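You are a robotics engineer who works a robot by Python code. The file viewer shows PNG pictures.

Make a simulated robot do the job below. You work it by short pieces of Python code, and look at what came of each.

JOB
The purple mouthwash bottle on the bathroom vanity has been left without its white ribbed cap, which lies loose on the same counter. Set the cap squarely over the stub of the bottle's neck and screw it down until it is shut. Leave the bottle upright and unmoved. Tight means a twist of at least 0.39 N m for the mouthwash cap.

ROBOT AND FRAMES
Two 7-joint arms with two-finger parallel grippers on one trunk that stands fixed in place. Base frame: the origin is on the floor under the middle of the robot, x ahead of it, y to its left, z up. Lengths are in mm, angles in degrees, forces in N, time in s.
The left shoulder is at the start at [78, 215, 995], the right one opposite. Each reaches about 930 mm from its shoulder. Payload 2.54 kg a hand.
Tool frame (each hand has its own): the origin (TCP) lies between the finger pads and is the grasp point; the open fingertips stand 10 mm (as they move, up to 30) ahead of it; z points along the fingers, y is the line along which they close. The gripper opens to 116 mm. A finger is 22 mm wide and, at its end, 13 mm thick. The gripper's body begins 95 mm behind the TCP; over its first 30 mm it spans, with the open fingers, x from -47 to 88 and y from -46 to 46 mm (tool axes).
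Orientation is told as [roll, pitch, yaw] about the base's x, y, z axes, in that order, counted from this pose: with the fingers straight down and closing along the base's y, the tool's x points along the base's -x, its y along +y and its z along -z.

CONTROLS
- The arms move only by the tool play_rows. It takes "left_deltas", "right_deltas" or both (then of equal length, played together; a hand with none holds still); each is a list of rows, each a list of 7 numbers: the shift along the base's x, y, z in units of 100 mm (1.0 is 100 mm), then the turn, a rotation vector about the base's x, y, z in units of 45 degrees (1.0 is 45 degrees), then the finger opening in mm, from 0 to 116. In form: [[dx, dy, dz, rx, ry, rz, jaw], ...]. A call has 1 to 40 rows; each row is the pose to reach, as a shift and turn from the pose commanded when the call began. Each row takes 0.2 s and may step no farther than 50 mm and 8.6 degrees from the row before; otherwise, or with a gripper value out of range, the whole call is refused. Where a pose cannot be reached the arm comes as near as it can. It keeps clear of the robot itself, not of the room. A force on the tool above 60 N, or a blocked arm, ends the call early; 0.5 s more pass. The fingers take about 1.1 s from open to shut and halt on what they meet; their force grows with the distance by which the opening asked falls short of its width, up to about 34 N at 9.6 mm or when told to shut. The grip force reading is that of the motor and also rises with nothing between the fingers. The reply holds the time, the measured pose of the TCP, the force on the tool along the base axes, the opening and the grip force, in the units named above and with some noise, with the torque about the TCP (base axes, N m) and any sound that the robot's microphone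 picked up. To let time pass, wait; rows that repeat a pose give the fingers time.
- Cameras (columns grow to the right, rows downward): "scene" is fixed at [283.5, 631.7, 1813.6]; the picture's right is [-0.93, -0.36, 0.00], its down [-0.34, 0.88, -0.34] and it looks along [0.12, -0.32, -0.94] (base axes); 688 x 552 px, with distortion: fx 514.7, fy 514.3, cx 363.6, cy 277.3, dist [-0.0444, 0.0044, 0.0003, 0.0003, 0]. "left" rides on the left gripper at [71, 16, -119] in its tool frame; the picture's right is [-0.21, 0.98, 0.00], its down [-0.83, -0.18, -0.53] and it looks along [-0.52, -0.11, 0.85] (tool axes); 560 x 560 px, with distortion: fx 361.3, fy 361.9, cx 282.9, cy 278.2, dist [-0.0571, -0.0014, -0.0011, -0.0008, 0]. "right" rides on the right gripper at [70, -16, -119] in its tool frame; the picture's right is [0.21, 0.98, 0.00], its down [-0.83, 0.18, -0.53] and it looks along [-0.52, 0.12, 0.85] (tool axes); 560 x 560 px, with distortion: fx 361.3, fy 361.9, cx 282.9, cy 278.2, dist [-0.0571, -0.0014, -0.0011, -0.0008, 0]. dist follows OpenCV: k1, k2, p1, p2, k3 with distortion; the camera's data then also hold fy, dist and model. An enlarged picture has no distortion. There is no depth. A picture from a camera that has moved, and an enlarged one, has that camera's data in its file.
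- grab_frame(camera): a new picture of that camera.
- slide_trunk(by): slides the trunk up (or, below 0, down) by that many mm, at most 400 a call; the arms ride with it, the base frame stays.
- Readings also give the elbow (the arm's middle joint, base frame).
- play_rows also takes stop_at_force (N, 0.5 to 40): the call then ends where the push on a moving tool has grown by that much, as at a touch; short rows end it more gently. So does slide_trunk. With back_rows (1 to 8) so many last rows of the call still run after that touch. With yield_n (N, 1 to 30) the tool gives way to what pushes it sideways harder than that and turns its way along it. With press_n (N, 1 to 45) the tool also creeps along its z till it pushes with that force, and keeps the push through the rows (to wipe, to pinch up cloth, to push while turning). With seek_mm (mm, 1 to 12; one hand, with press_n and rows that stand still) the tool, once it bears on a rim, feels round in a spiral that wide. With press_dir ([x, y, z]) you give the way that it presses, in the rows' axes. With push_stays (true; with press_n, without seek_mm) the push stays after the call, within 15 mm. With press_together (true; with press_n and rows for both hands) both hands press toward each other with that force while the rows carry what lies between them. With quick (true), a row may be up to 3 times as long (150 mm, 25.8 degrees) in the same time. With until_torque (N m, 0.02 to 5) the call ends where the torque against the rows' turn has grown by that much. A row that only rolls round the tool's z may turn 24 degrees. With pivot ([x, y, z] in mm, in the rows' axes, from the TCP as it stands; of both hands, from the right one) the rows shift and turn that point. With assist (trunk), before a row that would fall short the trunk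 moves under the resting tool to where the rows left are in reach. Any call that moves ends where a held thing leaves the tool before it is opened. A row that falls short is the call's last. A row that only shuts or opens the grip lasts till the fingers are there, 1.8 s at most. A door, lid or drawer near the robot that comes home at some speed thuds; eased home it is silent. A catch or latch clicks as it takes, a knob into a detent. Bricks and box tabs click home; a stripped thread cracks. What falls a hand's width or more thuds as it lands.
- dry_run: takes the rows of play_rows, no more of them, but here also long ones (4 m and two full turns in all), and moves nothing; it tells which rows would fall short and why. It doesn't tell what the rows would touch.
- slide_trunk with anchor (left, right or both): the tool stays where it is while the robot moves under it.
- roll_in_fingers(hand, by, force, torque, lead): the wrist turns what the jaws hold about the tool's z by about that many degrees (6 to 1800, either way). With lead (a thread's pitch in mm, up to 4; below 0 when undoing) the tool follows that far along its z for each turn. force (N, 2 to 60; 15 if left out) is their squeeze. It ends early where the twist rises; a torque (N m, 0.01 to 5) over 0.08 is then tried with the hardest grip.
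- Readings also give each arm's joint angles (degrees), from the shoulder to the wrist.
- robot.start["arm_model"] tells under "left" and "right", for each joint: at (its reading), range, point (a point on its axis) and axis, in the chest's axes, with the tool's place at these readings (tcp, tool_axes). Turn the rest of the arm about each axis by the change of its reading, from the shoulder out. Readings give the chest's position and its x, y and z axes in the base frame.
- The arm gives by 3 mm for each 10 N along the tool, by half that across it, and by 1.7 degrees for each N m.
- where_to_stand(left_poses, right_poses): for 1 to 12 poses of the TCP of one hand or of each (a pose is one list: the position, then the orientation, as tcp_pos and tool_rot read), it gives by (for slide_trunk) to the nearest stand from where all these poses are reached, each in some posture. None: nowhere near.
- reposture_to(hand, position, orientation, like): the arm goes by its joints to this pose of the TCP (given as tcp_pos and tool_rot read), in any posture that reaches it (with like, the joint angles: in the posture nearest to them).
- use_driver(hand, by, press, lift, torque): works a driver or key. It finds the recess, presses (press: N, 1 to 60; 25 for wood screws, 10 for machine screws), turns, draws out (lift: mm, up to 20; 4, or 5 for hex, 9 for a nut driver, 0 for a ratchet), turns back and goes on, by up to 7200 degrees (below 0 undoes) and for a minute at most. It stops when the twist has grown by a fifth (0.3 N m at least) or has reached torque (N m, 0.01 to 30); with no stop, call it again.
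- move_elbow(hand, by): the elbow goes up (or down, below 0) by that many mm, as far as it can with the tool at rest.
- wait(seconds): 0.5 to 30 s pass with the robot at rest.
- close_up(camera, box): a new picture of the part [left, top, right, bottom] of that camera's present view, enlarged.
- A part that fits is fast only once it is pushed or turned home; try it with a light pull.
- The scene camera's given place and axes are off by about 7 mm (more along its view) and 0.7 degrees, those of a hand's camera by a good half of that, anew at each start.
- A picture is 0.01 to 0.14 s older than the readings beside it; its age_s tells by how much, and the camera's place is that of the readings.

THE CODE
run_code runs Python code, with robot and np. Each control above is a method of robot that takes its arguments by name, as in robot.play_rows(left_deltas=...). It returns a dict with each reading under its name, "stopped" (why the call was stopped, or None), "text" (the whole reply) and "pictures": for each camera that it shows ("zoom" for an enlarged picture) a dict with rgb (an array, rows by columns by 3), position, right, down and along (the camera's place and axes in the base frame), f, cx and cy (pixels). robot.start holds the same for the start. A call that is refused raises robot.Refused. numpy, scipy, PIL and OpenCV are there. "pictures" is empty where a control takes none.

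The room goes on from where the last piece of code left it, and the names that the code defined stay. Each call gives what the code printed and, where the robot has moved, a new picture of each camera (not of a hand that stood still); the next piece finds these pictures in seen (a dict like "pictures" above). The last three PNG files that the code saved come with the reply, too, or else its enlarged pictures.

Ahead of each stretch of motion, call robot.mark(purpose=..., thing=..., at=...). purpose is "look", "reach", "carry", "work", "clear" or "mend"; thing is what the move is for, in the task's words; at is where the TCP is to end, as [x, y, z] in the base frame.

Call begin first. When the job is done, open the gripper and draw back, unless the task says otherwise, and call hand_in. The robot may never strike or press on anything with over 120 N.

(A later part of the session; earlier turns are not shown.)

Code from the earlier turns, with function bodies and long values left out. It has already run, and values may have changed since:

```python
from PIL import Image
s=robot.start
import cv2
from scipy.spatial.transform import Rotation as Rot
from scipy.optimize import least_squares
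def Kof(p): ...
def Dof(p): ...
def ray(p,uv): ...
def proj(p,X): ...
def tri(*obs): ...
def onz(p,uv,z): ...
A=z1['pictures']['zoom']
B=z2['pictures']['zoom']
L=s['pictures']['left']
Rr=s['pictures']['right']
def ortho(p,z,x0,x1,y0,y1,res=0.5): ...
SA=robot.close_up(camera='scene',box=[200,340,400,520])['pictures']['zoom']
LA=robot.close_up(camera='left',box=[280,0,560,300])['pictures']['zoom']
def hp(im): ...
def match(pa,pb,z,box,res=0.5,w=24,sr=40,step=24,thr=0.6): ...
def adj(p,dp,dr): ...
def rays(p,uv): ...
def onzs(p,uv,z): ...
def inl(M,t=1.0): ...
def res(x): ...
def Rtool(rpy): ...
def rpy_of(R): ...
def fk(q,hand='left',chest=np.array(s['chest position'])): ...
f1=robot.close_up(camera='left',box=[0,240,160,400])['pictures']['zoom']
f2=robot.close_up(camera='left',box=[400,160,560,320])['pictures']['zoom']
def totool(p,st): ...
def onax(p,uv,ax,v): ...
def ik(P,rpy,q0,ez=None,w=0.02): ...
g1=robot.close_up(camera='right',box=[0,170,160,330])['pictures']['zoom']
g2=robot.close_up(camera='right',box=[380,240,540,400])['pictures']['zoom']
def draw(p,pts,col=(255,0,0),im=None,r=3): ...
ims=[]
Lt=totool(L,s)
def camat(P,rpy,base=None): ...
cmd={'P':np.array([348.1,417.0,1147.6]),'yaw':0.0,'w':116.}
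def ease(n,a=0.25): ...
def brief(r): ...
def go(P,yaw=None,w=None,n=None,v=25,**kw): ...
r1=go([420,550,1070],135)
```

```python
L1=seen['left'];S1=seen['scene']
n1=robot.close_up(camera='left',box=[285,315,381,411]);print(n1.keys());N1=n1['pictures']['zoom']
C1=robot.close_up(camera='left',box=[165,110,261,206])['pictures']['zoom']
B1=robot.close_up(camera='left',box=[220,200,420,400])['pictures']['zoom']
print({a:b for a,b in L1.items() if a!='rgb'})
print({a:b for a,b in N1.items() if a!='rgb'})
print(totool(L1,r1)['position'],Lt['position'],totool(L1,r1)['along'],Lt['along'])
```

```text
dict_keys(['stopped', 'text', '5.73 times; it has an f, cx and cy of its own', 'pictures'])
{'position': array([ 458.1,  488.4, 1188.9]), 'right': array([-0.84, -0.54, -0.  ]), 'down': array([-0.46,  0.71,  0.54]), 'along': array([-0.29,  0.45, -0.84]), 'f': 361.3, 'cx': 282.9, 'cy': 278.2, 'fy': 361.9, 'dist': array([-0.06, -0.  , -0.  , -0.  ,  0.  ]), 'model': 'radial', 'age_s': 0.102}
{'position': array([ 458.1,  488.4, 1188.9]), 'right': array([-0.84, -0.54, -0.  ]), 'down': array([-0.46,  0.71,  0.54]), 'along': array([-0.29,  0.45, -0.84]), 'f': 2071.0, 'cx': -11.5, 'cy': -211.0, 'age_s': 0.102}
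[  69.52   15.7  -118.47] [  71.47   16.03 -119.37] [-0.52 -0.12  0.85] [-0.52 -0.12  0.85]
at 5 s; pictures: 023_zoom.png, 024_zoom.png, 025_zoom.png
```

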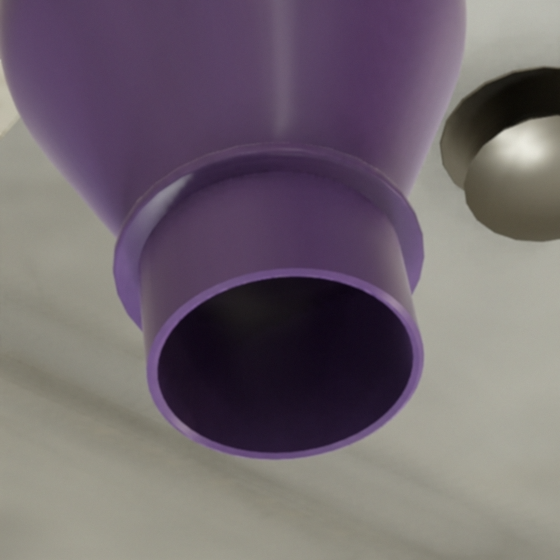

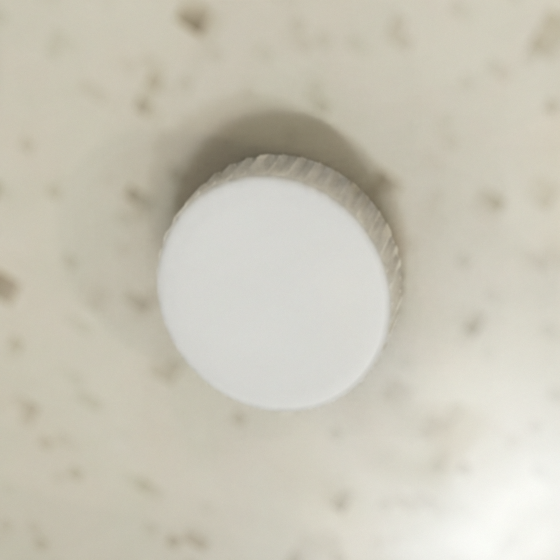

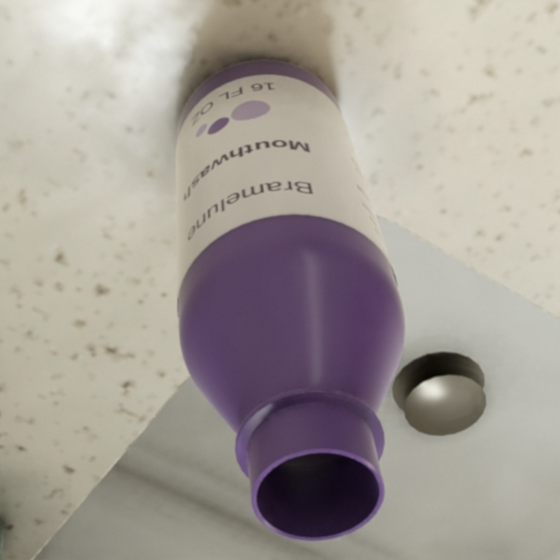

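```python
def adjc(p,v):
    Rc=np.stack([p['right'],p['down'],p['along']],1)
    return adj(p,Rc@v[:3],Rc@v[3:6])
pairs=[]
def addpair(pa,ka,pb,kb,z,box,thr=0.7,**kw):
    M=inl(match(pa,pb,z,box,thr=thr,**kw),0.7)
    print(len(M),np.mean([m[3]-m[2] for m in M],0))
    pairs.append((pa,ka,np.array([m[0] for m in M]),pb,kb,np.array([m[1] for m in M])))
addpair(SA,'s',LA,'l',840,(230,620,470,780))
addpair(SA,'s',L1,'l',840,(230,620,470,780))
addpair(LA,'l',L1,'l',840,(230,620,470,780))
# finger tip corners (pad face) in zooms f1,f2
def bres(x,fing=True):
    z=x[0];v={'s':x[1:7],'l':x[7:13]};e=[]
    for pa,ka,ua,pb,kb,ub in pairs:
        e.append((onzs(adjc(pa,v[ka]),ua,z)-onzs(adjc(pb,v[kb]),ub,z))[:,:2].ravel()/(0.25*np.sqrt(len(ua)/8)))
    e+= [x[1:4]/[5,5,9],x[4:7]/0.6,x[7:10]/[4,4,7],x[10:13]/0.4]
    return np.concatenate(e)
r=least_squares(bres,np.r_[840,np.zeros(12)]);X=r.x
print(X);print(np.sqrt(np.diag(np.linalg.inv(r.jac.T@r.jac))))
for pa,ka,ua,pb,kb,ub in pairs:
    v={'s':X[1:7],'l':X[7:13]};d=(onzs(adjc(pa,v[ka]),ua,X[0])-onzs(adjc(pb,v[kb]),ub,X[0]))[:,:2];print(d.mean(0),d.std(0))
t1=totool(adjc(f1,X[7:13]),s);t2=totool(adjc(f2,X[7:13]),s);print(t1['position'])
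for uv in [(388,78),(472,228),(391,352),(289,196)]: print('L',onax(t1,uv,1,-58))
for uv in [(90,134),(90,320),(183,421),(191,216)]: print('R',onax(t2,uv,1,58))
```

```text
8 [ -3.56 -15.65   0.  ]
14 [ 14.23 -17.16   0.  ]
10 [17.77  1.47  0.  ]
[970.79  62.24 -36.   159.45  -2.45  -5.1    0.63  57.12  36.    -8.78   0.82  -5.73  -2.2 ]
[5.77 3.66 4.02 5.48 0.33 0.3  0.34 1.01 2.63 4.16 0.21 0.22 0.3 ]
[-0.52  0.47] [2.01 2.72]
[ 0.54 -0.45] [0.41 0.44]
[-0.54  0.45] [1.09 2.13]
[  33.97   66.3  -145.88]
L [-26.58 -58.     4.71]
L [-56.14 -58.     5.18]
L [-58.45 -58.   -23.28]
L [-29.47 -58.   -23.9 ]
R [  49.04   58.   -185.63]
R [  56.78   58.   -186.9 ]
R [  54.    58.  -175.3]
R [  47.49   58.   -174.65]
at 5 s; pictures: none, as the robot has not moved
```

```python
box=(230,620,470,780)
Image.fromarray(np.hstack([ortho(p,840,*box,0.7) for p in(SA,LA,L1)])).save('o.png')
for pa,pb in((SA,LA),(SA,L1),(LA,L1)):
    M=match(pa,pb,840,box,thr=0.7);print(len(M),np.median([m[3]-m[2] for m in M],0))
```

```text
32 [-5.23 -6.51  0.  ]
42 [ 13.77 -16.47   0.  ]
38 [4.51 2.04 0.  ]
at 5 s; pictures: o.png
```

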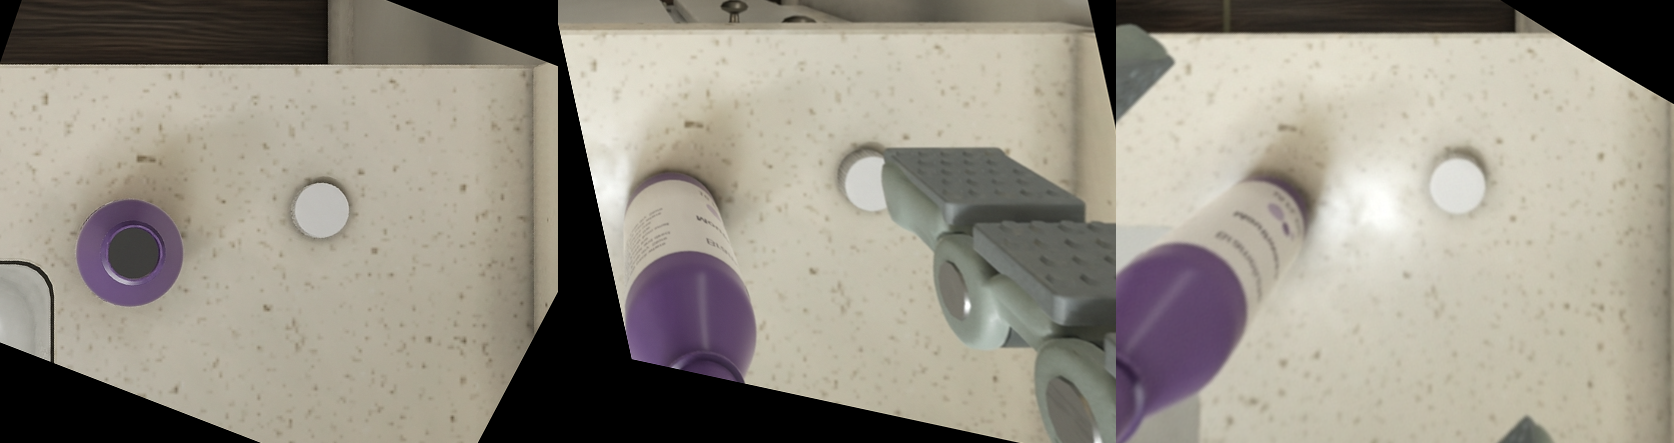

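```python
X=np.r_[840,np.zeros(12)]
def addpair(pa,ka,pb,kb,box,thr=0.7,**kw):
    v={'s':X[1:7],'l':X[7:13]}
    M=inl(match(adjc(pa,v[ka]),adjc(pb,v[kb]),X[0],box,thr=thr,**kw),0.6)
    print(len(M),np.mean([m[3]-m[2] for m in M],0))
    pairs.append((pa,ka,np.array([m[0] for m in M]),pb,kb,np.array([m[1] for m in M])))
def solve():
    global X
    r=least_squares(bres,X);X=r.x
    print(X);print(np.sqrt(np.diag(np.linalg.inv(r.jac.T@r.jac))))
    for pa,ka,ua,pb,kb,ub in pairs:
        v={'s':X[1:7],'l':X[7:13]};d=(onzs(adjc(pa,v[ka]),ua,X[0])-onzs(adjc(pb,v[kb]),ub,X[0]))[:,:2];print(d.mean(0),d.std(0))
for sr,box in((70,(210,640,450,800)),(16,(230,620,470,780))):
    pairs=[]
    addpair(SA,'s',LA,'l',box,sr=sr);addpair(SA,'s',L1,'l',box,sr=sr);addpair(LA,'l',L1,'l',box,sr=sr)
    solve()
t1=totool(adjc(f1,X[7:13]),s);t2=totool(adjc(f2,X[7:13]),s);print(t1['position'])
for uv in [(388,78),(472,228),(391,352),(289,196)]: print('L',onax(t1,uv,1,-58))
for uv in [(90,134),(90,320),(183,421),(191,216)]: print('R',onax(t2,uv,1,58))
```

```text
238 [ -8.34 -24.83   0.  ]
354 [ 16.3  -22.38   0.  ]
227 [24.94  2.78  0.  ]
[825.93  -0.89  -3.1    2.64   0.67   0.2    0.02   4.6    3.94   8.32  -0.17   0.31   0.16]
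[5.61 3.56 3.54 5.38 0.2  0.22 0.32 0.83 2.65 4.   0.07 0.18 0.28]
[-0.    0.01] [0.11 0.14]
[ 0.   -0.01] [0.12 0.1 ]
[-0.    0.01] [0.16 0.16]
274 [0.04 0.01 0.  ]
387 [-0.01 -0.02  0.  ]
234 [-0.05 -0.04  0.  ]
[826.11  -0.64  -2.74   2.64   0.7    0.18   0.02   4.67   4.06   8.27  -0.16   0.31   0.16]
[5.64 3.47 3.42 5.38 0.19 0.21 0.32 0.84 2.66 3.99 0.07 0.18 0.28]
[-0.  0.] [0.11 0.13]
[0. 0.] [0.1  0.08]
[-0. -0.] [0.16 0.15]
[  62.8    18.88 -114.53]
L [ 12.8  -58.     0.89]
L [ -8.93 -58.     1.02]
L [ -7.83 -58.   -22.13]
L [ 12.91 -58.   -22.25]
R [12.3  58.    2.36]
R [-10.02  58.     2.63]
R [ -7.1  58.  -22.7]
R [ 13.86  58.   -22.44]
at 5 s; pictures: none, as the robot has not moved
```

```python
# nominal mount (mean of two readings) and camera-in-tool helper
NOM=dict(position=np.array([70.6,15.9,-119.0]))
_r=np.array([-0.2137,0.9769,0]);_a=np.array([-0.5215,-0.1145,0.8455]);_a/=np.linalg.norm(_a);_r-=_a*(_a@_r);_r/=np.linalg.norm(_r)
NOM.update(right=_r,along=_a,down=np.cross(_a,_r))
def intool(p,v=None):
    q=dict(p);q.update(NOM);return adjc(q,X[7:13] if v is None else v)
_b=bres
def bres(x):
    t1=intool(f1,x[7:13]);t2=intool(f2,x[7:13])
    a=np.array([onax(t1,uv,1,-58) for uv in[(388,78),(472,228)]]);b=np.array([onax(t2,uv,1,58) for uv in[(90,134),(90,320)]])
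    a=a.mean(0);b=b.mean(0)
    return np.r_[_b(x),a[0]/0.8,b[0]/0.8,(a[2]-9)/2,(b[2]-9)/2]
solve()
t1=intool(f1);t2=intool(f2);print(t1['position'])
for uv in [(388,78),(472,228),(391,352),(289,196)]: print('L',onax(t1,uv,1,-58))
for uv in [(90,134),(90,320),(183,421),(191,216)]: print('R',onax(t2,uv,1,58))
cl=lambda p:adjc(p,X[7:13]); cs=lambda p:adjc(p,X[1:7])
def circ(c,r,n=72):
    t=np.arange(n)*2*np.pi/n;return np.array(c)+np.stack([r*np.cos(t),r*np.sin(t),0*t],1)
def fitcirc(obs,c0):
    def f(c): return np.concatenate([np.linalg.norm(onzs(p,uv,c[2])[:,:2]-c[:2],axis=1)-c[3] for p,uv in obs])
    r=least_squares(f,c0);return r.x,r.fun.std()
SN=robot.close_up(camera='scene',box=[284,420,398,512])['pictures']['zoom']
print('neck',fitcirc([(cl(N1),[(147,372),(424,355),(290,269),(280,460),(180,305),(390,295),(190,440),(385,420)]),(cs(A),[(416,372),(523,372),(469,314),(469,430)])],[311,620,1000,16]))
print('cap',fitcirc([(cl(C1),[(158,285),(390,300),(265,177),(283,409),(188,210),(357,215),(360,375),(190,370)]),(cs(A),[(120,159),(222,159),(171,105),(171,211)]),(cl(B),[(193,477),(269,461),(236,437),(206,450),(260,443)])],[447,590,850,19]))
```

```text
[819.39  -0.69  -1.3    8.4    0.65   0.15  -0.13   4.42   0.98  13.89  -0.12   0.4    0.04]
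[1.86 3.46 3.25 3.04 0.19 0.2  0.26 0.59 0.84 1.18 0.06 0.15 0.22]
[0. 0.] [0.11 0.13]
[-0. -0.] [0.1  0.09]
[ 0. -0.] [0.16 0.15]
[  61.6    18.45 -107.78]
L [ 11.16 -58.     8.03]
L [-10.7  -58.     8.32]
L [ -9.54 -58.   -14.97]
L [ 11.31 -58.   -15.22]
R [11.46 58.    8.69]
R [-10.59  58.     8.65]
R [ -7.82  58.   -16.36]
R [ 12.93  58.   -15.87]
neck (array([ 318.66,  631.3 , 1009.97,   16.12]), np.float64(0.33587521492086253))
cap (array([457.41, 602.09, 834.84,  18.91]), np.float64(0.37322273232587605))
at 5 s; pictures: 026_zoom.png
```

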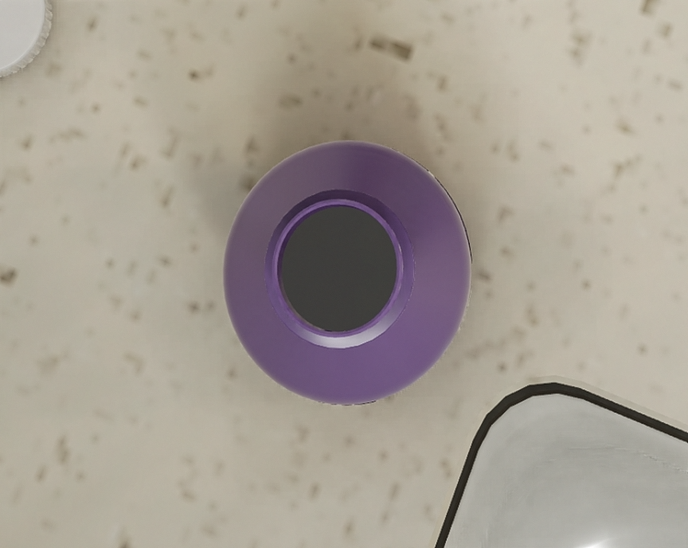

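```python
robot.mark(purpose='reach',thing='white ribbed cap',at=[457.4,602.1,850])
r2=go([457.4,602.1,885],178,56,v=18)
L2=robot.grab_frame(camera='left')['pictures']['left']
C2=robot.close_up(camera='left',box=[170,130,370,330])['pictures']['zoom']
```

```text
{'stopped': None, 'time': 7.3, 'left_tcp_pos': [457.0, 600.8, 885.1], 'left_tool_rot': [0.2, -0.2, 178.2], 'left_wrist_force': [-0.6, -0.1, -0.4], 'left_wrist_torque': [-0.02, -0.01, 0.0], 'left_gripper_width': 55.9, 'left_finger_force': 0.0, 'left_joint angles': [-13.2, 128.4, -12.6, 79.3, 133.9, -74.6, 161.3], 'left_elbow': [144.3, 494.3, 1201.1], 'chest position': [48.1, -0.2, 994.6]}
  > left joints allow a turn about the tool's z of: [340.0, -20.0]
at 7 s; pictures: scene, left, 029_zoom.png
```

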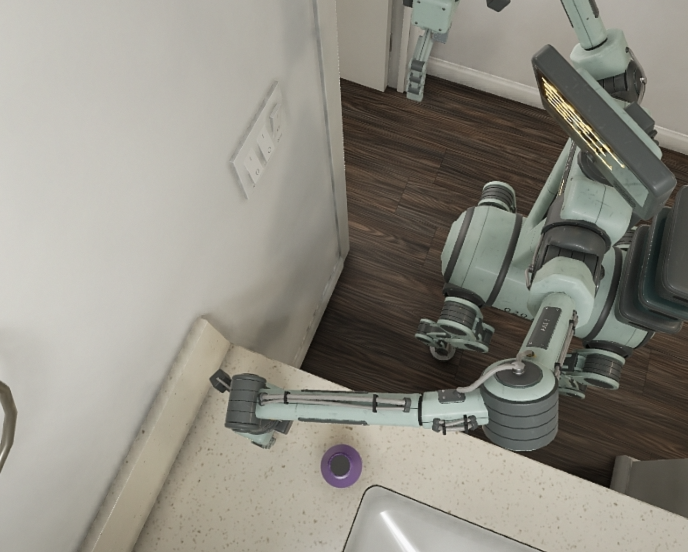

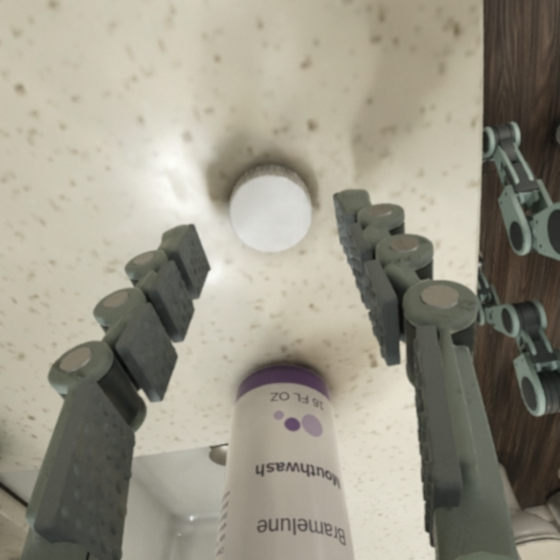

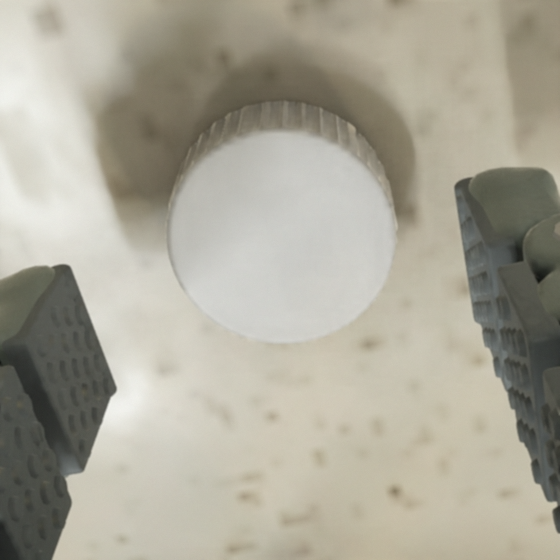

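```python
addpair(L1,'l',L2,'l',(300,600,490,760),sr=16);addpair(SA,'s',L2,'l',(300,600,490,760),sr=16)
solve()
t=intool(C2);print(t['position'])
for uv,xx in [((69,265),11),((116,388),-11),((455,184),11),((471,312),-11)]: print(onax(t,uv,0,xx))
capC1=[(158,285),(390,300),(265,177),(283,409),(188,210),(357,215),(360,375),(190,370)]
capC2=[(168,235),(396,238),(282,130),(282,343),(200,161),(362,163),(362,311),(201,311)]
cc,e=fitcirc([(cl(C1),capC1),(cl(C2),capC2),(cs(A),[(120,159),(222,159),(171,105),(171,211)]),(cl(B),[(193,477),(269,461),(236,437),(206,450),(260,443)])],[457,602,835,19]);print(cc,e)
im=draw(cl(C2),circ(cc[:3],cc[3]),r=1);im=draw(cl(C2),circ([cc[0],cc[1],X[0]],cc[3]+0.6),(0,0,255),im,r=1)
im2=draw(cl(C1),circ(cc[:3],cc[3]),r=1);im2=draw(cl(C1),circ([cc[0],cc[1],X[0]],cc[3]+0.6),(0,0,255),im2,r=1)
Image.fromarray(np.hstack([im,im2])).save('a.png')
def toolpose(p):
    Rc=np.stack([p['right'],p['down'],p['along']],1);Rn=np.stack([NOM['right'],NOM['down'],NOM['along']],1)
    R=Rot.from_matrix(Rc@Rn.T).as_matrix();return p['position']-R@NOM['position'],rpy_of(R)
for p in(L,L1,L2):print(toolpose(p))
```

```text
79 [-1.19 -0.06  0.  ]
100 [-1.49 -0.19  0.  ]
[824.24  -1.76   0.32  18.32   0.67   0.28   0.25   6.44   1.95  15.11   0.05   0.09   0.37]
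[1.37 3.28 3.02 1.89 0.18 0.19 0.1  0.3  0.78 1.14 0.03 0.06 0.06]
[0.03 0.03] [0.11 0.19]
[ 0.04 -0.02] [0.13 0.16]
[ 0.03 -0.07] [0.15 0.26]
[-0.13 -0.05] [0.22 0.43]
[-0.07 -0.01] [0.19 0.32]
[  59.74   20.11 -107.26]
[ 11.   -26.22  24.46]
[-11.   -27.03  26.63]
[11.   29.08 23.68]
[-11.    28.85  28.28]
[456.68 599.7  839.6   18.59] 0.3545170361088345
(array([ 347.16,  416.71, 1147.99]), array([-0.03,  0.02, -0.03]))
(array([ 419.44,  549.95, 1070.09]), array([ -0.09,  -0.13, 134.92]))
(array([457.9 , 600.98, 885.66]), array([  0.18,  -0.17, 178.1 ]))
at 7 s; pictures: a.png
```

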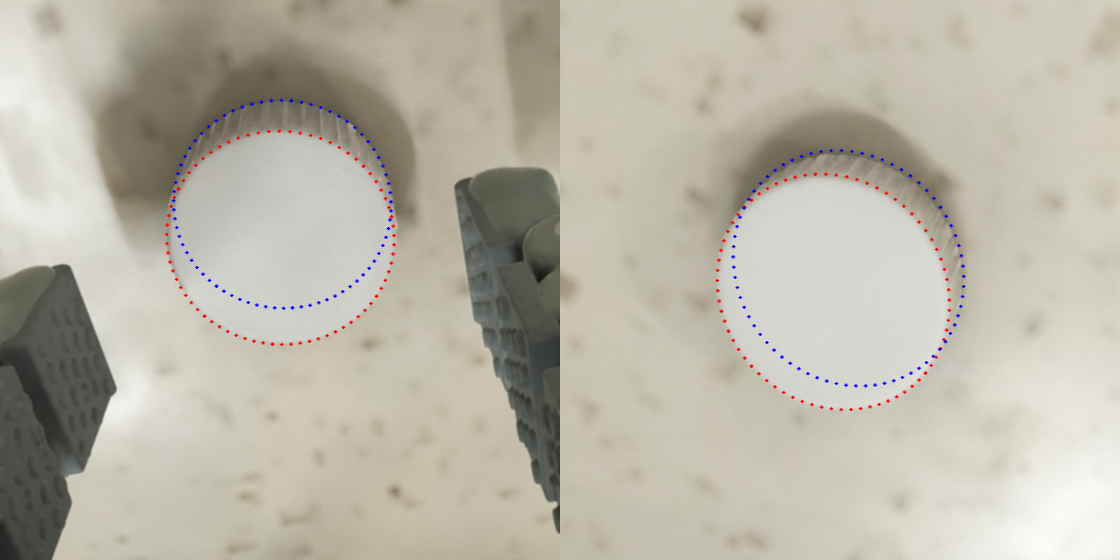

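```python
for i in range(3): print(toolpose(robot.grab_frame(camera='left')['pictures']['left']))
print(toolpose(seen['left']),toolpose(C2))
views=[L,L1,L2]
def vid(p):
    d=[np.linalg.norm(p['position']-v['position']) for v in views];i=int(np.argmin(d));return i if d[i]<2.5 else None
def cam(p,k,x):
    if k=='s':return adjc(p,x[1:7])
    i=vid(p);q=adjc(p,x[7:13])
    return q if i is None else adj(q,x[13+6*i:16+6*i],x[16+6*i:19+6*i])
def bres(x):
    z=x[0];e=[]
    for pa,ka,ua,pb,kb,ub in pairs:
        e.append((onzs(cam(pa,ka,x),ua,z)-onzs(cam(pb,kb,x),ub,z))[:,:2].ravel()/(0.2*np.sqrt(len(ua)/12)))
    e+= [x[1:4]/[5,5,10],x[4:7]/0.6,x[7:10]/[4,4,9],x[10:13]/0.4,x[13:]/np.tile([.6,.6,.6,.1,.1,.1],len(views))]
    t1=intool(f1,x[7:13]);t2=intool(f2,x[7:13])
    a=np.array([onax(t1,uv,1,-58) for uv in[(388,78),(472,228)]]).mean(0);b=np.array([onax(t2,uv,1,58) for uv in[(90,134),(90,320)]]).mean(0)
    e.append([a[0]/0.8,b[0]/0.8,(a[2]-9)/2,(b[2]-9)/2])
    return np.concatenate(e)
def solve():
    global X
    X=np.r_[X,np.zeros(13+6*len(views)-len(X))]
    r=least_squares(bres,X);X=r.x
    print(X[:13]);print(np.sqrt(np.diag(np.linalg.inv(r.jac.T@r.jac)))[:13]);print(X[13:].reshape(-1,6))
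    for pa,ka,ua,pb,kb,ub in pairs:
        d=(onzs(cam(pa,ka,X),ua,X[0])-onzs(cam(pb,kb,X),ub,X[0]))[:,:2];print(d.mean(0),d.std(0))
solve()
cl=lambda p:cam(p,'l',X); cs=lambda p:cam(p,'s',X)
cc,e=fitcirc([(cl(C1),capC1),(cl(C2),capC2),(cs(A),[(120,159),(222,159),(171,105),(171,211)]),(cl(B),[(193,477),(269,461),(236,437),(206,450),(260,443)])],[457,602,835,19]);print(cc,e)
t=intool(C2);print(t['position'])
for uv,xx in [((69,265),11),((116,388),-11),((455,184),11),((471,312),-11)]: print(onax(t,uv,0,xx))
neckN1=[(147,372),(424,355),(290,269),(280,460),(180,305),(390,295),(190,440),(385,420)]
neckSN=[(276,267),(403,267),(339,198),(339,336)]
print('neck',fitcirc([(cl(N1),neckN1),(cs(SN),neckSN)],[311,620,1000,16]))
h1=robot.close_up(camera='left',box=[140,205,236,301])['pictures']['zoom']
h2=robot.close_up(camera='left',box=[305,175,401,271])['pictures']['zoom']
```

```text
(array([457.9 , 600.98, 885.66]), array([  0.18,  -0.17, 178.1 ]))
(array([457.9 , 600.98, 885.66]), array([  0.18,  -0.17, 178.1 ]))
(array([457.9 , 600.98, 885.66]), array([  0.18,  -0.17, 178.1 ]))
(array([457.9 , 600.98, 885.66]), array([  0.18,  -0.17, 178.1 ])) (array([457.9 , 600.98, 885.66]), array([  0.18,  -0.17, 178.1 ]))
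[823.92  -1.38  -2.04  15.1    0.57   0.19   0.07   4.95   0.88  14.24  -0.2    0.28   0.26]
[1.64 2.77 2.54 2.52 0.15 0.18 0.23 0.51 0.83 1.18 0.07 0.14 0.21]
[[ 0.13  0.36 -0.3   0.04 -0.01  0.01]
 [ 0.1  -0.58  0.75  0.04 -0.04  0.06]
 [-0.27  0.26 -0.41 -0.06  0.   -0.06]]
[-0.    0.01] [0.1  0.13]
[ 0. -0.] [0.08 0.08]
[-0.01  0.  ] [0.09 0.14]
[-0.  0.] [0.17 0.2 ]
[ 0. -0.] [0.13 0.19]
[457.21 600.63 839.16  18.68] 0.32259836951397086
[  61.39   18.95 -107.43]
[ 11.   -27.95  26.47]
[-11.   -28.43  27.82]
[11.   28.39 26.15]
[-11.    28.16  29.79]
neck (array([ 320.27,  629.65, 1012.63,   15.92]), np.float64(0.308340511201816))
at 7 s; pictures: 034_zoom.png, 035_zoom.png
```

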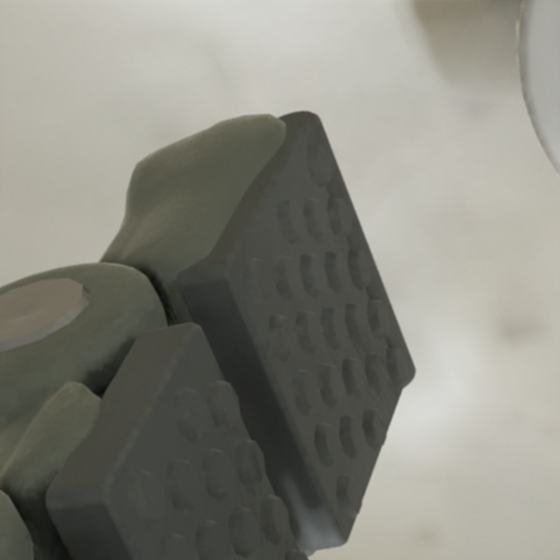

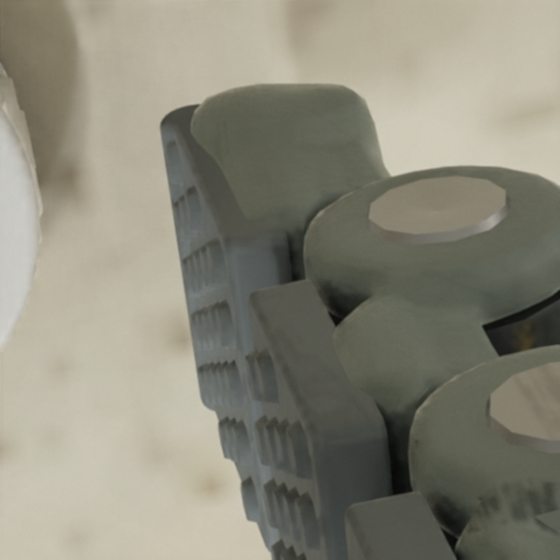

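```python
robot.mark(purpose='reach',thing='white ribbed cap',at=[457.0,601.4,856])
P=np.array([457.0,601.4,856]);d=P-cmd['P']
rows=[[*(d*e/100),0,0,0,56] for e in ease(6)]+[[*(d/100),0,0,0,0]]
r3=robot.play_rows(left_deltas=[[float(a) for a in x] for x in rows],stop_at_force=8)
cmd.update(P=P,w=0);brief(r3)
C3=robot.close_up(camera='left',box=[190,160,350,320])['pictures']['zoom']
```

```text
{'stopped': None, 'time': 10.0, 'left_tcp_pos': [457.5, 600.6, 856.0], 'left_tool_rot': [0.1, -0.1, 178.2], 'left_wrist_force': [-1.2, 0.3, -0.2], 'left_wrist_torque': [0.0, 0.0, 0.0], 'left_gripper_width': 37.2, 'left_finger_force': 33.6, 'left_joint angles': [-14.4, 126.7, -13.1, 81.2, 132.3, -71.2, 162.4], 'left_elbow': [147.2, 498.8, 1188.5], 'chest position': [48.0, -0.2, 994.6]}
  > left joints allow a turn about the tool's z of: [340.0, -20.0]
at 10 s; pictures: scene, left, 037_zoom.png
```

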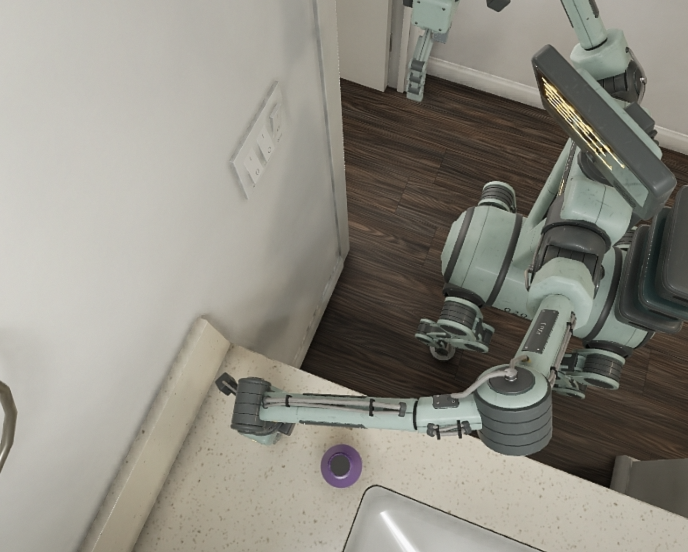

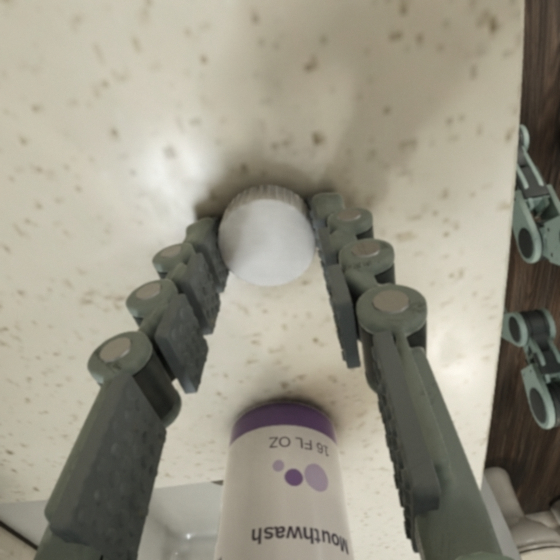

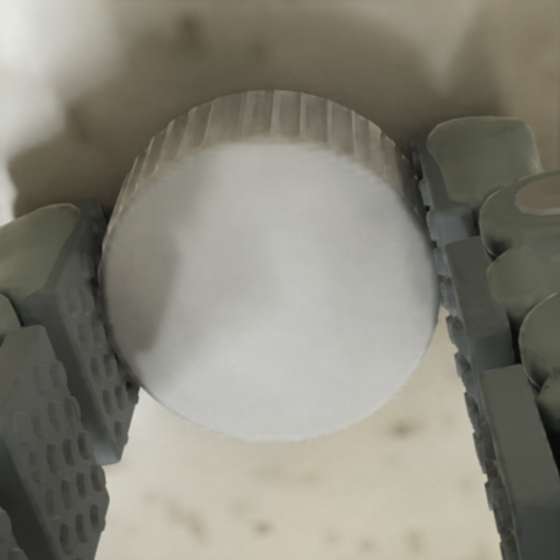

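```python
L3=seen['left'];views.append(L3)
X=np.r_[X,np.zeros(6)]
addpair(L2,'l',L3,'l',(320,600,490,760),sr=16);addpair(L1,'l',L3,'l',(320,600,490,760),sr=16)
solve()
capC3=[(103,285),(438,290),(272,140),(275,441),(150,186),(390,182),(390,398),(155,398)]
t=intool(C3)
for z in(15,16,17,18):
    P_=onzs(t,capC3,z)[:,:2];rr=least_squares(lambda c:np.linalg.norm(P_-c[:2],axis=1)-c[2],[0,0,19]);print(z,rr.x)
cc,e=fitcirc([(cl(C1),capC1),(cl(C2),capC2),(cs(A),[(120,159),(222,159),(171,105),(171,211)]),(cl(B),[(193,477),(269,461),(236,437),(206,450),(260,443)])],[457,602,835,19]);print(cc,e)
nk,e=fitcirc([(cl(N1),neckN1),(cs(SN),neckSN)],[311,620,1000,16]);print(nk)
Lc=intool(L3)
for P in [(375,618,1068),(365,620,1066),(355,622,1064),(345,624,1062)]:
    c=camat(P,[0,0,178],Lc);u=proj(c,circ(nk[:3],16));print(P,u.min(0),u.max(0))
im=draw(cl(L3),circ([nk[0],nk[1],X[0]+3],32.5),r=1);Image.fromarray(im).save('a.png')
q=np.array(r3['left_joint angles'])
for P in [(457,601,1000),(420,610,1070),(360,620,1066),(320,630,1040)]:
    q=ik(np.array(P),[0,0,178],q);print(q.round())
```

```text
60 [-0.71 -0.28  0.  ]
53 [-0.24 -0.33  0.  ]
[824.4   -1.55  -1.85  15.92   0.58   0.21   0.09   5.04   0.92  14.25  -0.19   0.25   0.28]
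[1.52 2.76 2.52 2.32 0.15 0.17 0.22 0.5  0.83 1.18 0.06 0.14 0.2 ]
[[ 0.17  0.36 -0.35  0.05 -0.01  0.02]
 [ 0.07 -0.65  0.77  0.05 -0.03  0.07]
 [-0.33  0.08 -0.28 -0.04  0.04 -0.04]
 [ 0.05  0.23 -0.09 -0.   -0.05 -0.05]]
[-0.    0.01] [0.1  0.13]
[0.01 0.  ] [0.08 0.08]
[-0.    0.01] [0.09 0.14]
[-0.01 -0.01] [0.17 0.2 ]
[-0.   -0.01] [0.14 0.19]
[-0.01 -0.03] [0.16 0.16]
[0.01 0.03] [0.15 0.17]
15 [ 0.64  0.39 18.36]
16 [ 0.14  0.24 18.51]
17 [-0.35  0.09 18.66]
18 [-0.85 -0.06 18.81]
[457.12 600.41 839.58  18.65] 0.32233966356072397
[ 320.36  629.45 1012.86   15.9 ]
(375, 618, 1068) [247.45 278.75] [304.81 325.16]
(365, 620, 1066) [245.11 264.12] [304.6  313.45]
(355, 622, 1064) [242.59 248.32] [304.38 300.86]
(345, 624, 1062) [239.88 231.23] [304.13 287.3 ]
[-11. 134.  -8.  69. 138. -89. 157.]
[ -5. 136.  -9.  64. 138. -98. 153.]
[  8. 136. -18.  72. 135. -98. 153.]
[ 17. 135. -26.  79. 133. -95. 152.]
at 10 s; pictures: a.png
```

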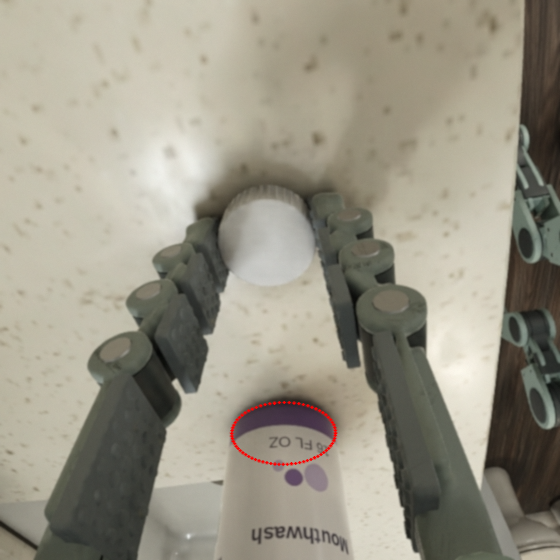

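```python
def curve(ctrl,n,yaw=None,w=None,**kw):
    C=np.array([cmd['P']]+list(ctrl),float);yaw=cmd['yaw'] if yaw is None else yaw;w=cmd['w'] if w is None else w
    from scipy.special import comb
    tt=np.linspace(0,1,400);k=len(C)-1
    Bz=sum(comb(k,i)*((1-tt)**(k-i)*tt**i)[:,None]*C[i] for i in range(k+1))
    sl=np.r_[0,np.cumsum(np.linalg.norm(np.diff(Bz,axis=0),axis=1))];sl/=sl[-1]
    rows=[[*[(np.interp(e,sl,Bz[:,j])-C[0,j])/100 for j in range(3)],0,0,(yaw-cmd['yaw'])*e/45,w] for e in ease(n)]
    r=robot.play_rows(left_deltas=[[float(a) for a in x] for x in rows],**kw)
    cmd.update(P=C[-1],yaw=yaw,w=w);brief(r);return r
robot.mark(purpose='carry',thing='white ribbed cap',at=[320.4,629.5,1040])
r4=curve([[457,601,1000],[440,605,1060],[378,618,1060]],12)
L4=robot.grab_frame(camera='left')['pictures']['left']
N4=robot.close_up(camera='left',box=[228,270,324,366])['pictures']['zoom']
C4=robot.close_up(camera='left',box=[190,160,350,320])['pictures']['zoom']
```

```text
{'stopped': None, 'time': 12.9, 'left_tcp_pos': [377.7, 616.2, 1059.1], 'left_tool_rot': [0.1, -0.1, 178.2], 'left_wrist_force': [0.5, -0.6, -0.3], 'left_wrist_torque': [0.0, -0.01, 0.0], 'left_gripper_width': 37.2, 'left_finger_force': 34.1, 'left_joint angles': [3.9, 135.9, -16.5, 70.8, 136.5, -96.4, 153.0], 'left_elbow': [81.3, 465.3, 1242.3], 'chest position': [48.1, -0.2, 994.9]}
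  > left joints allow a turn about the tool's z of: [330.0, -20.0]
at 13 s; pictures: scene, left, 041_zoom.png, 042_zoom.png
```

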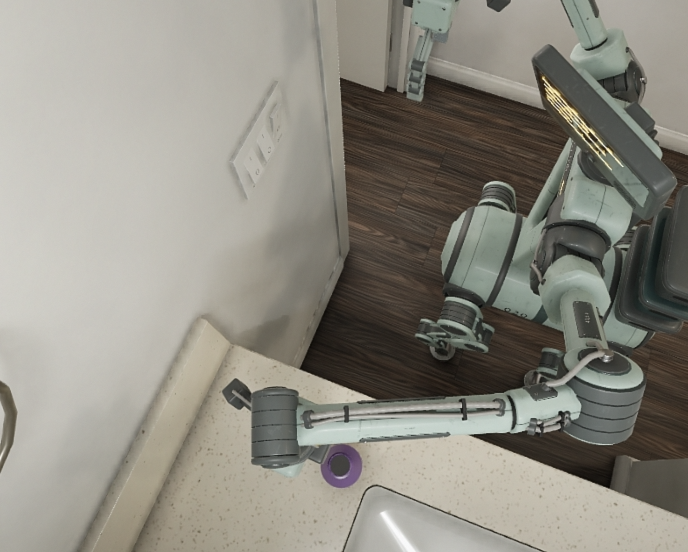

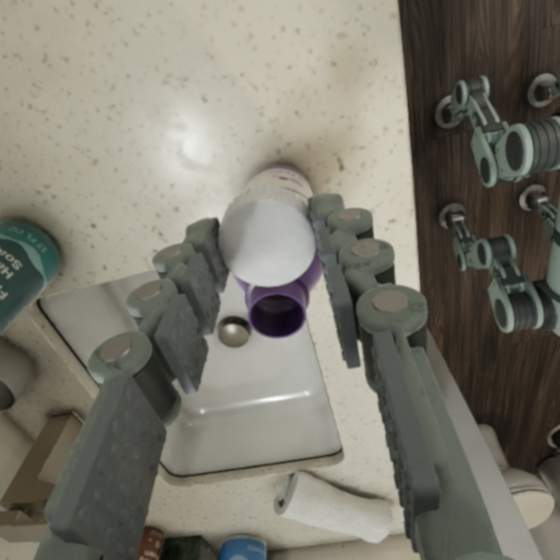

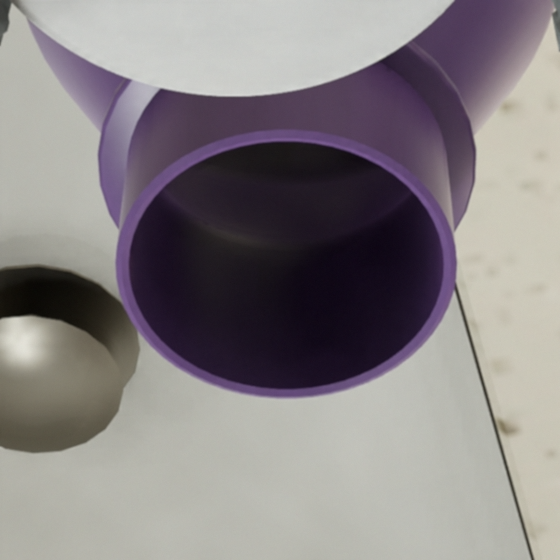

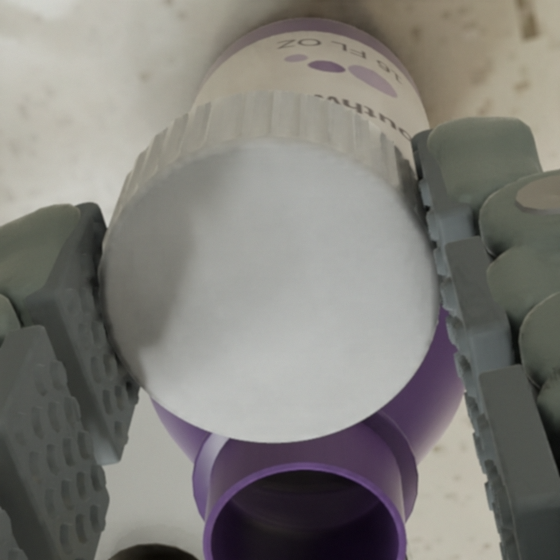

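```python
views.append(L4);X=np.r_[X,np.zeros(6)]
addpair(L1,'l',L4,'l',(280,600,490,800),sr=16);addpair(SA,'s',L4,'l',(280,600,490,800),sr=16);addpair(L2,'l',L4,'l',(320,600,490,760),sr=16)
solve()
neckN4=[(116,265),(457,262),(287,129),(287,399),(165,168),(408,168),(408,357),(165,360)]
nk,e=fitcirc([(cl(N1),neckN1),(cs(SN),neckSN),(cl(N4),neckN4)],[311,620,1000,16]);print(nk,e)
print(fitcirc([(cl(N1),neckN1),(cl(N4),neckN4)],[311,620,1000,16]))
print(fitcirc([(cs(SN),neckSN),(cl(N4),neckN4)],[311,620,1000,16]))
print(toolpose(L4))
ims=[]
for p in(cl(N1),cl(N4)):
    im=draw(p,circ(nk[:3],nk[3]),r=1);im=draw(p,circ(nk[:3]-[0,0,16],19),(0,255,0),im,r=1);ims.append(im)
Image.fromarray(np.hstack(ims)).save('a.png')
```

```text
183 [0.07 0.64 0.  ]
165 [0.14 0.65 0.  ]
38 [-0.2   0.52  0.  ]
[824.36  -1.21  -2.1   16.12   0.56   0.19   0.12   5.09   0.88  14.27  -0.19   0.24   0.32]
[1.51 2.57 2.36 2.23 0.14 0.16 0.21 0.47 0.82 1.18 0.06 0.13 0.19]
[[ 0.14  0.38 -0.39  0.04 -0.01  0.03]
 [ 0.04 -0.58  0.76  0.05 -0.05  0.08]
 [-0.3   0.15 -0.28 -0.04  0.04 -0.03]
 [ 0.07  0.3  -0.09  0.01 -0.05 -0.05]
 [ 0.02 -0.21  0.05 -0.04  0.01 -0.02]]
[-0.    0.01] [0.1  0.13]
[0.   0.01] [0.08 0.08]
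[-0.01  0.01] [0.09 0.14]
[-0.   -0.02] [0.17 0.2 ]
[ 0.   -0.02] [0.14 0.19]
[-0.01 -0.03] [0.16 0.16]
[0.02 0.03] [0.15 0.17]
[-0.01  0.01] [0.11 0.13]
[-0.   -0.01] [0.08 0.13]
[ 0.02 -0.01] [0.08 0.09]
[ 320.41  629.64 1012.68   15.96] 0.2851195934553385
(array([ 320.54,  629.74, 1012.73,   16.  ]), np.float64(0.15864863854650382))
(array([ 320.21,  629.6 , 1012.31,   15.98]), np.float64(0.2961853695647184))
(array([ 378.57,  618.42, 1059.92]), array([  0.16,  -0.05, 178.01]))
at 13 s; pictures: a.png
```

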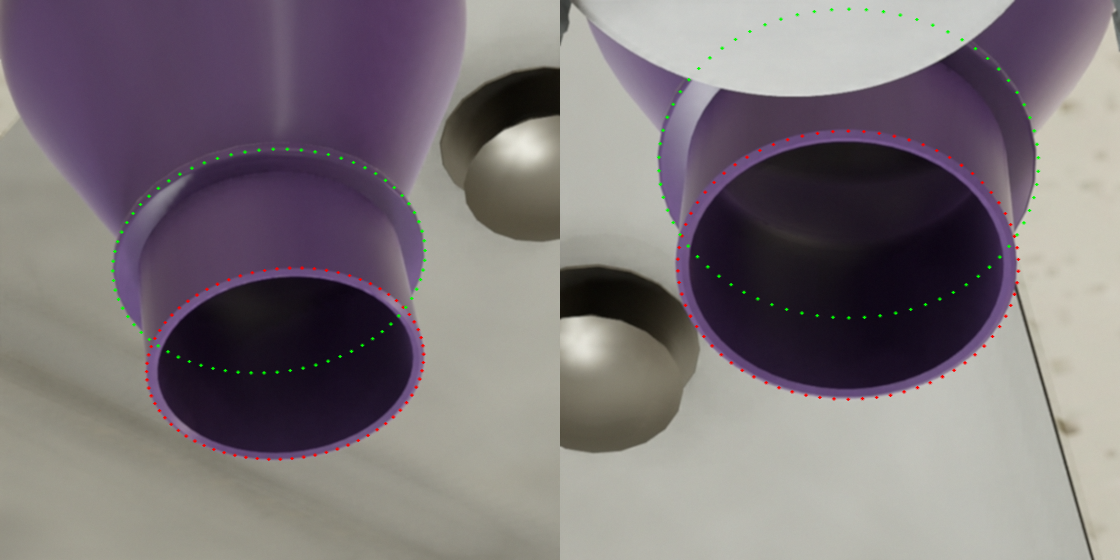

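```python
robot.mark(purpose='carry',thing='white ribbed cap',at=[320.4,629.6,1036])
r5=curve([[335,626.6,1060],[320.2,629.6,1060],[320.2,629.6,1048.5]],7)
L5=robot.grab_frame(camera='left')['pictures']['left']
C5=robot.close_up(camera='left',box=[180,90,380,290])['pictures']['zoom']
print(toolpose(L5))
```

```text
{'stopped': None, 'time': 14.6, 'left_tcp_pos': [321.4, 628.9, 1048.9], 'left_tool_rot': [0.1, -0.1, 178.2], 'left_wrist_force': [0.2, -0.1, 0.2], 'left_wrist_torque': [0.0, -0.01, 0.03], 'left_gripper_width': 37.2, 'left_finger_force': 33.9, 'left_joint angles': [16.7, 135.3, -25.3, 78.3, 132.6, -96.4, 151.9], 'left_elbow': [23.1, 468.1, 1233.1], 'chest position': [48.0, -0.2, 994.9]}
  > left joints allow a turn about the tool's z of: [330.0, -30.0]
(array([ 319.92,  629.73, 1048.  ]), array([  0.13,  -0.2 , 177.89]))
at 15 s; pictures: scene, left, 046_zoom.png
```

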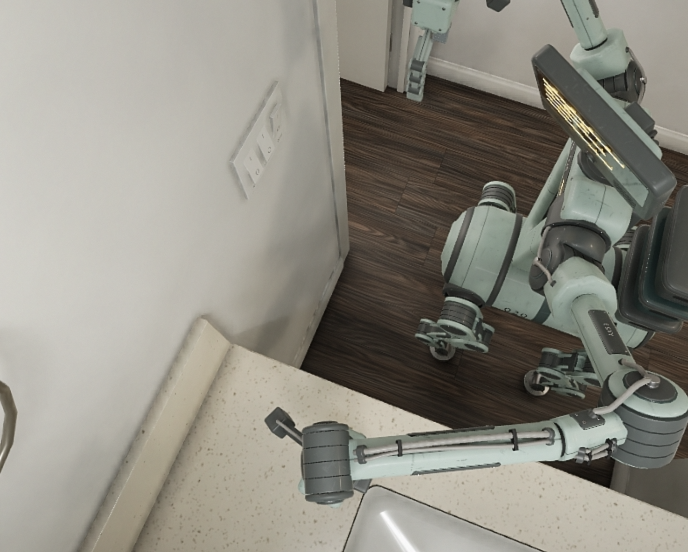

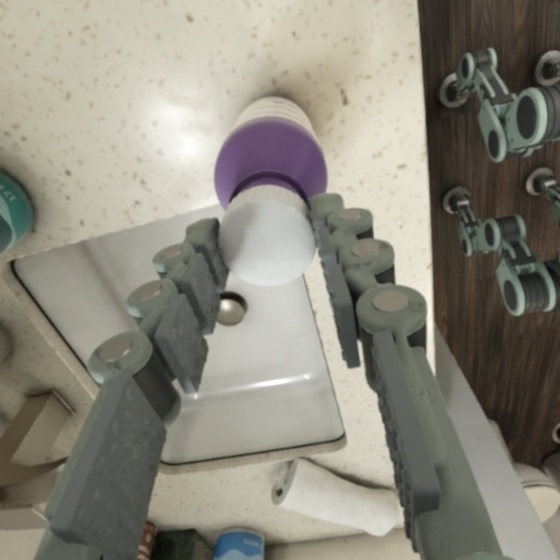

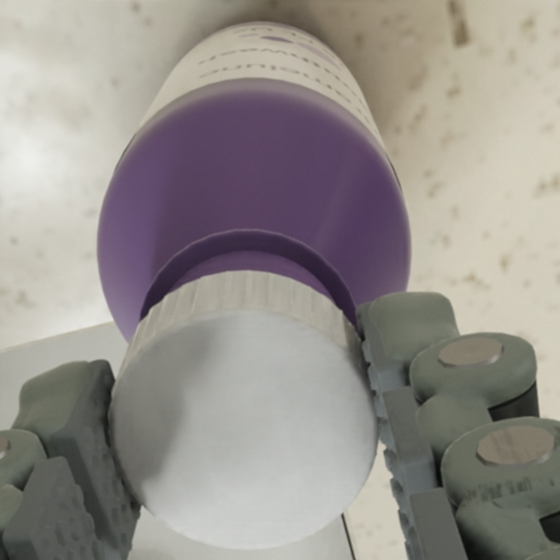

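```python
views.append(L5);X=np.r_[X,np.zeros(6)]
addpair(L4,'l',L5,'l',(260,600,490,800),sr=16);addpair(L1,'l',L5,'l',(260,600,490,800),sr=16)
import io,contextlib
with contextlib.redirect_stdout(io.StringIO()): solve()
print(X[-6:])
nk,e=fitcirc([(cl(N1),neckN1),(cs(SN),neckSN),(cl(N4),neckN4)],[311,620,1000,16]);print(nk,e)
def base2tool(p,Pt):
    c=cl(p);t=intool(p);v=np.array(Pt)-c['position']
    return t['position']+sum((v@c[k])*t[k] for k in('right','down','along'))
print('neck in tool',base2tool(L5,nk[:3]))
t=intool(C5)
capC5=[(111,428),(378,430),(246,310),(246,550),(150,346),(341,344),(339,515),(152,515)]
P_=onzs(t,capC5,16.9)[:,:2];print(least_squares(lambda c:np.linalg.norm(P_-c[:2],axis=1)-c[2],[0,0,19]).x)
im=draw(cl(C5),circ(nk[:3],16),r=1);im=draw(cl(C5),circ(nk[:3]-[0,0,16.5],18.9),(0,255,0),im,r=1);im=draw(t,circ([-0.3,0.1,32.1],19),(0,0,255),im,r=1)
Image.fromarray(im).save('a.png')
```

```text
119 [-1.26 -0.29  0.  ]
124 [-1.27  0.2   0.  ]
[ 0.51 -0.09  0.64 -0.02 -0.09  0.05]
[ 320.25  629.66 1012.54   15.96] 0.28047822889869695
neck in tool [-0.26 -0.2  36.01]
[-0.36  0.13 18.78]
at 15 s; pictures: a.png
```

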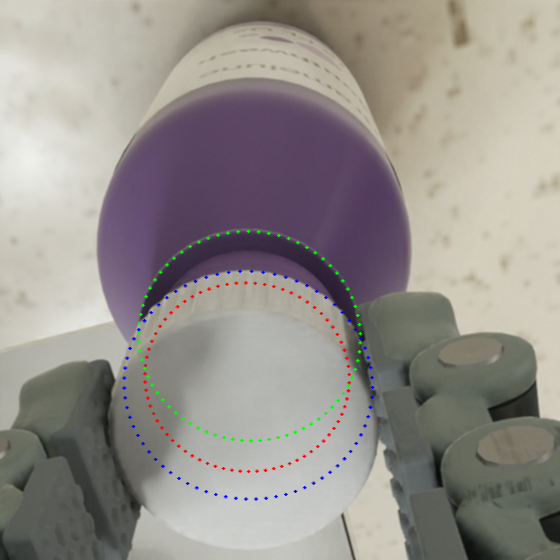

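```python
robot.mark(purpose='carry',thing='white ribbed cap',at=[320.3,629.8,1035])
rows=[[0.001*min(1,(i+1)/2),0.002*min(1,(i+1)/2),-0.015*(i+1),0,0,0,0] for i in range(13)]
r6=robot.play_rows(left_deltas=rows,stop_at_force=4);brief(r6)
L6=robot.grab_frame(camera='left')['pictures']['left']
C6=robot.close_up(camera='left',box=[180,90,380,290])['pictures']['zoom']
print(toolpose(L6))
```

```text
{'stopped': "stopped in row 12 (left hand): the force on the tool changed by as much as was asked; the commanded pose now lies on the row's line, as far along as the tool got", 'time': 17.6, 'left_tcp_pos': [320.0, 627.3, 1035.1], 'left_tool_rot': [0.0, 0.0, 178.2], 'left_wrist_force': [-0.1, -0.1, -0.5], 'left_wrist_torque': [0.03, 0.01, 0.01], 'left_gripper_width': 37.2, 'left_finger_force': 34.3, 'left_joint angles': [17.6, 134.6, -26.5, 80.4, 131.8, -94.7, 152.7], 'left_elbow': [19.6, 470.0, 1228.9], 'chest position': [48.0, -0.2, 994.9]}
  > left joints allow a turn about the tool's z of: [330.0, -30.0]
  > stopped in row 12 (left hand): the force on the tool changed by as much as was asked; the commanded pose now lies on the row's line, as far along as the tool got
(array([ 320.45,  629.02, 1034.16]), array([ -0.01,  -0.2 , 178.06]))
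at 18 s; pictures: scene, left, 050_zoom.png
```

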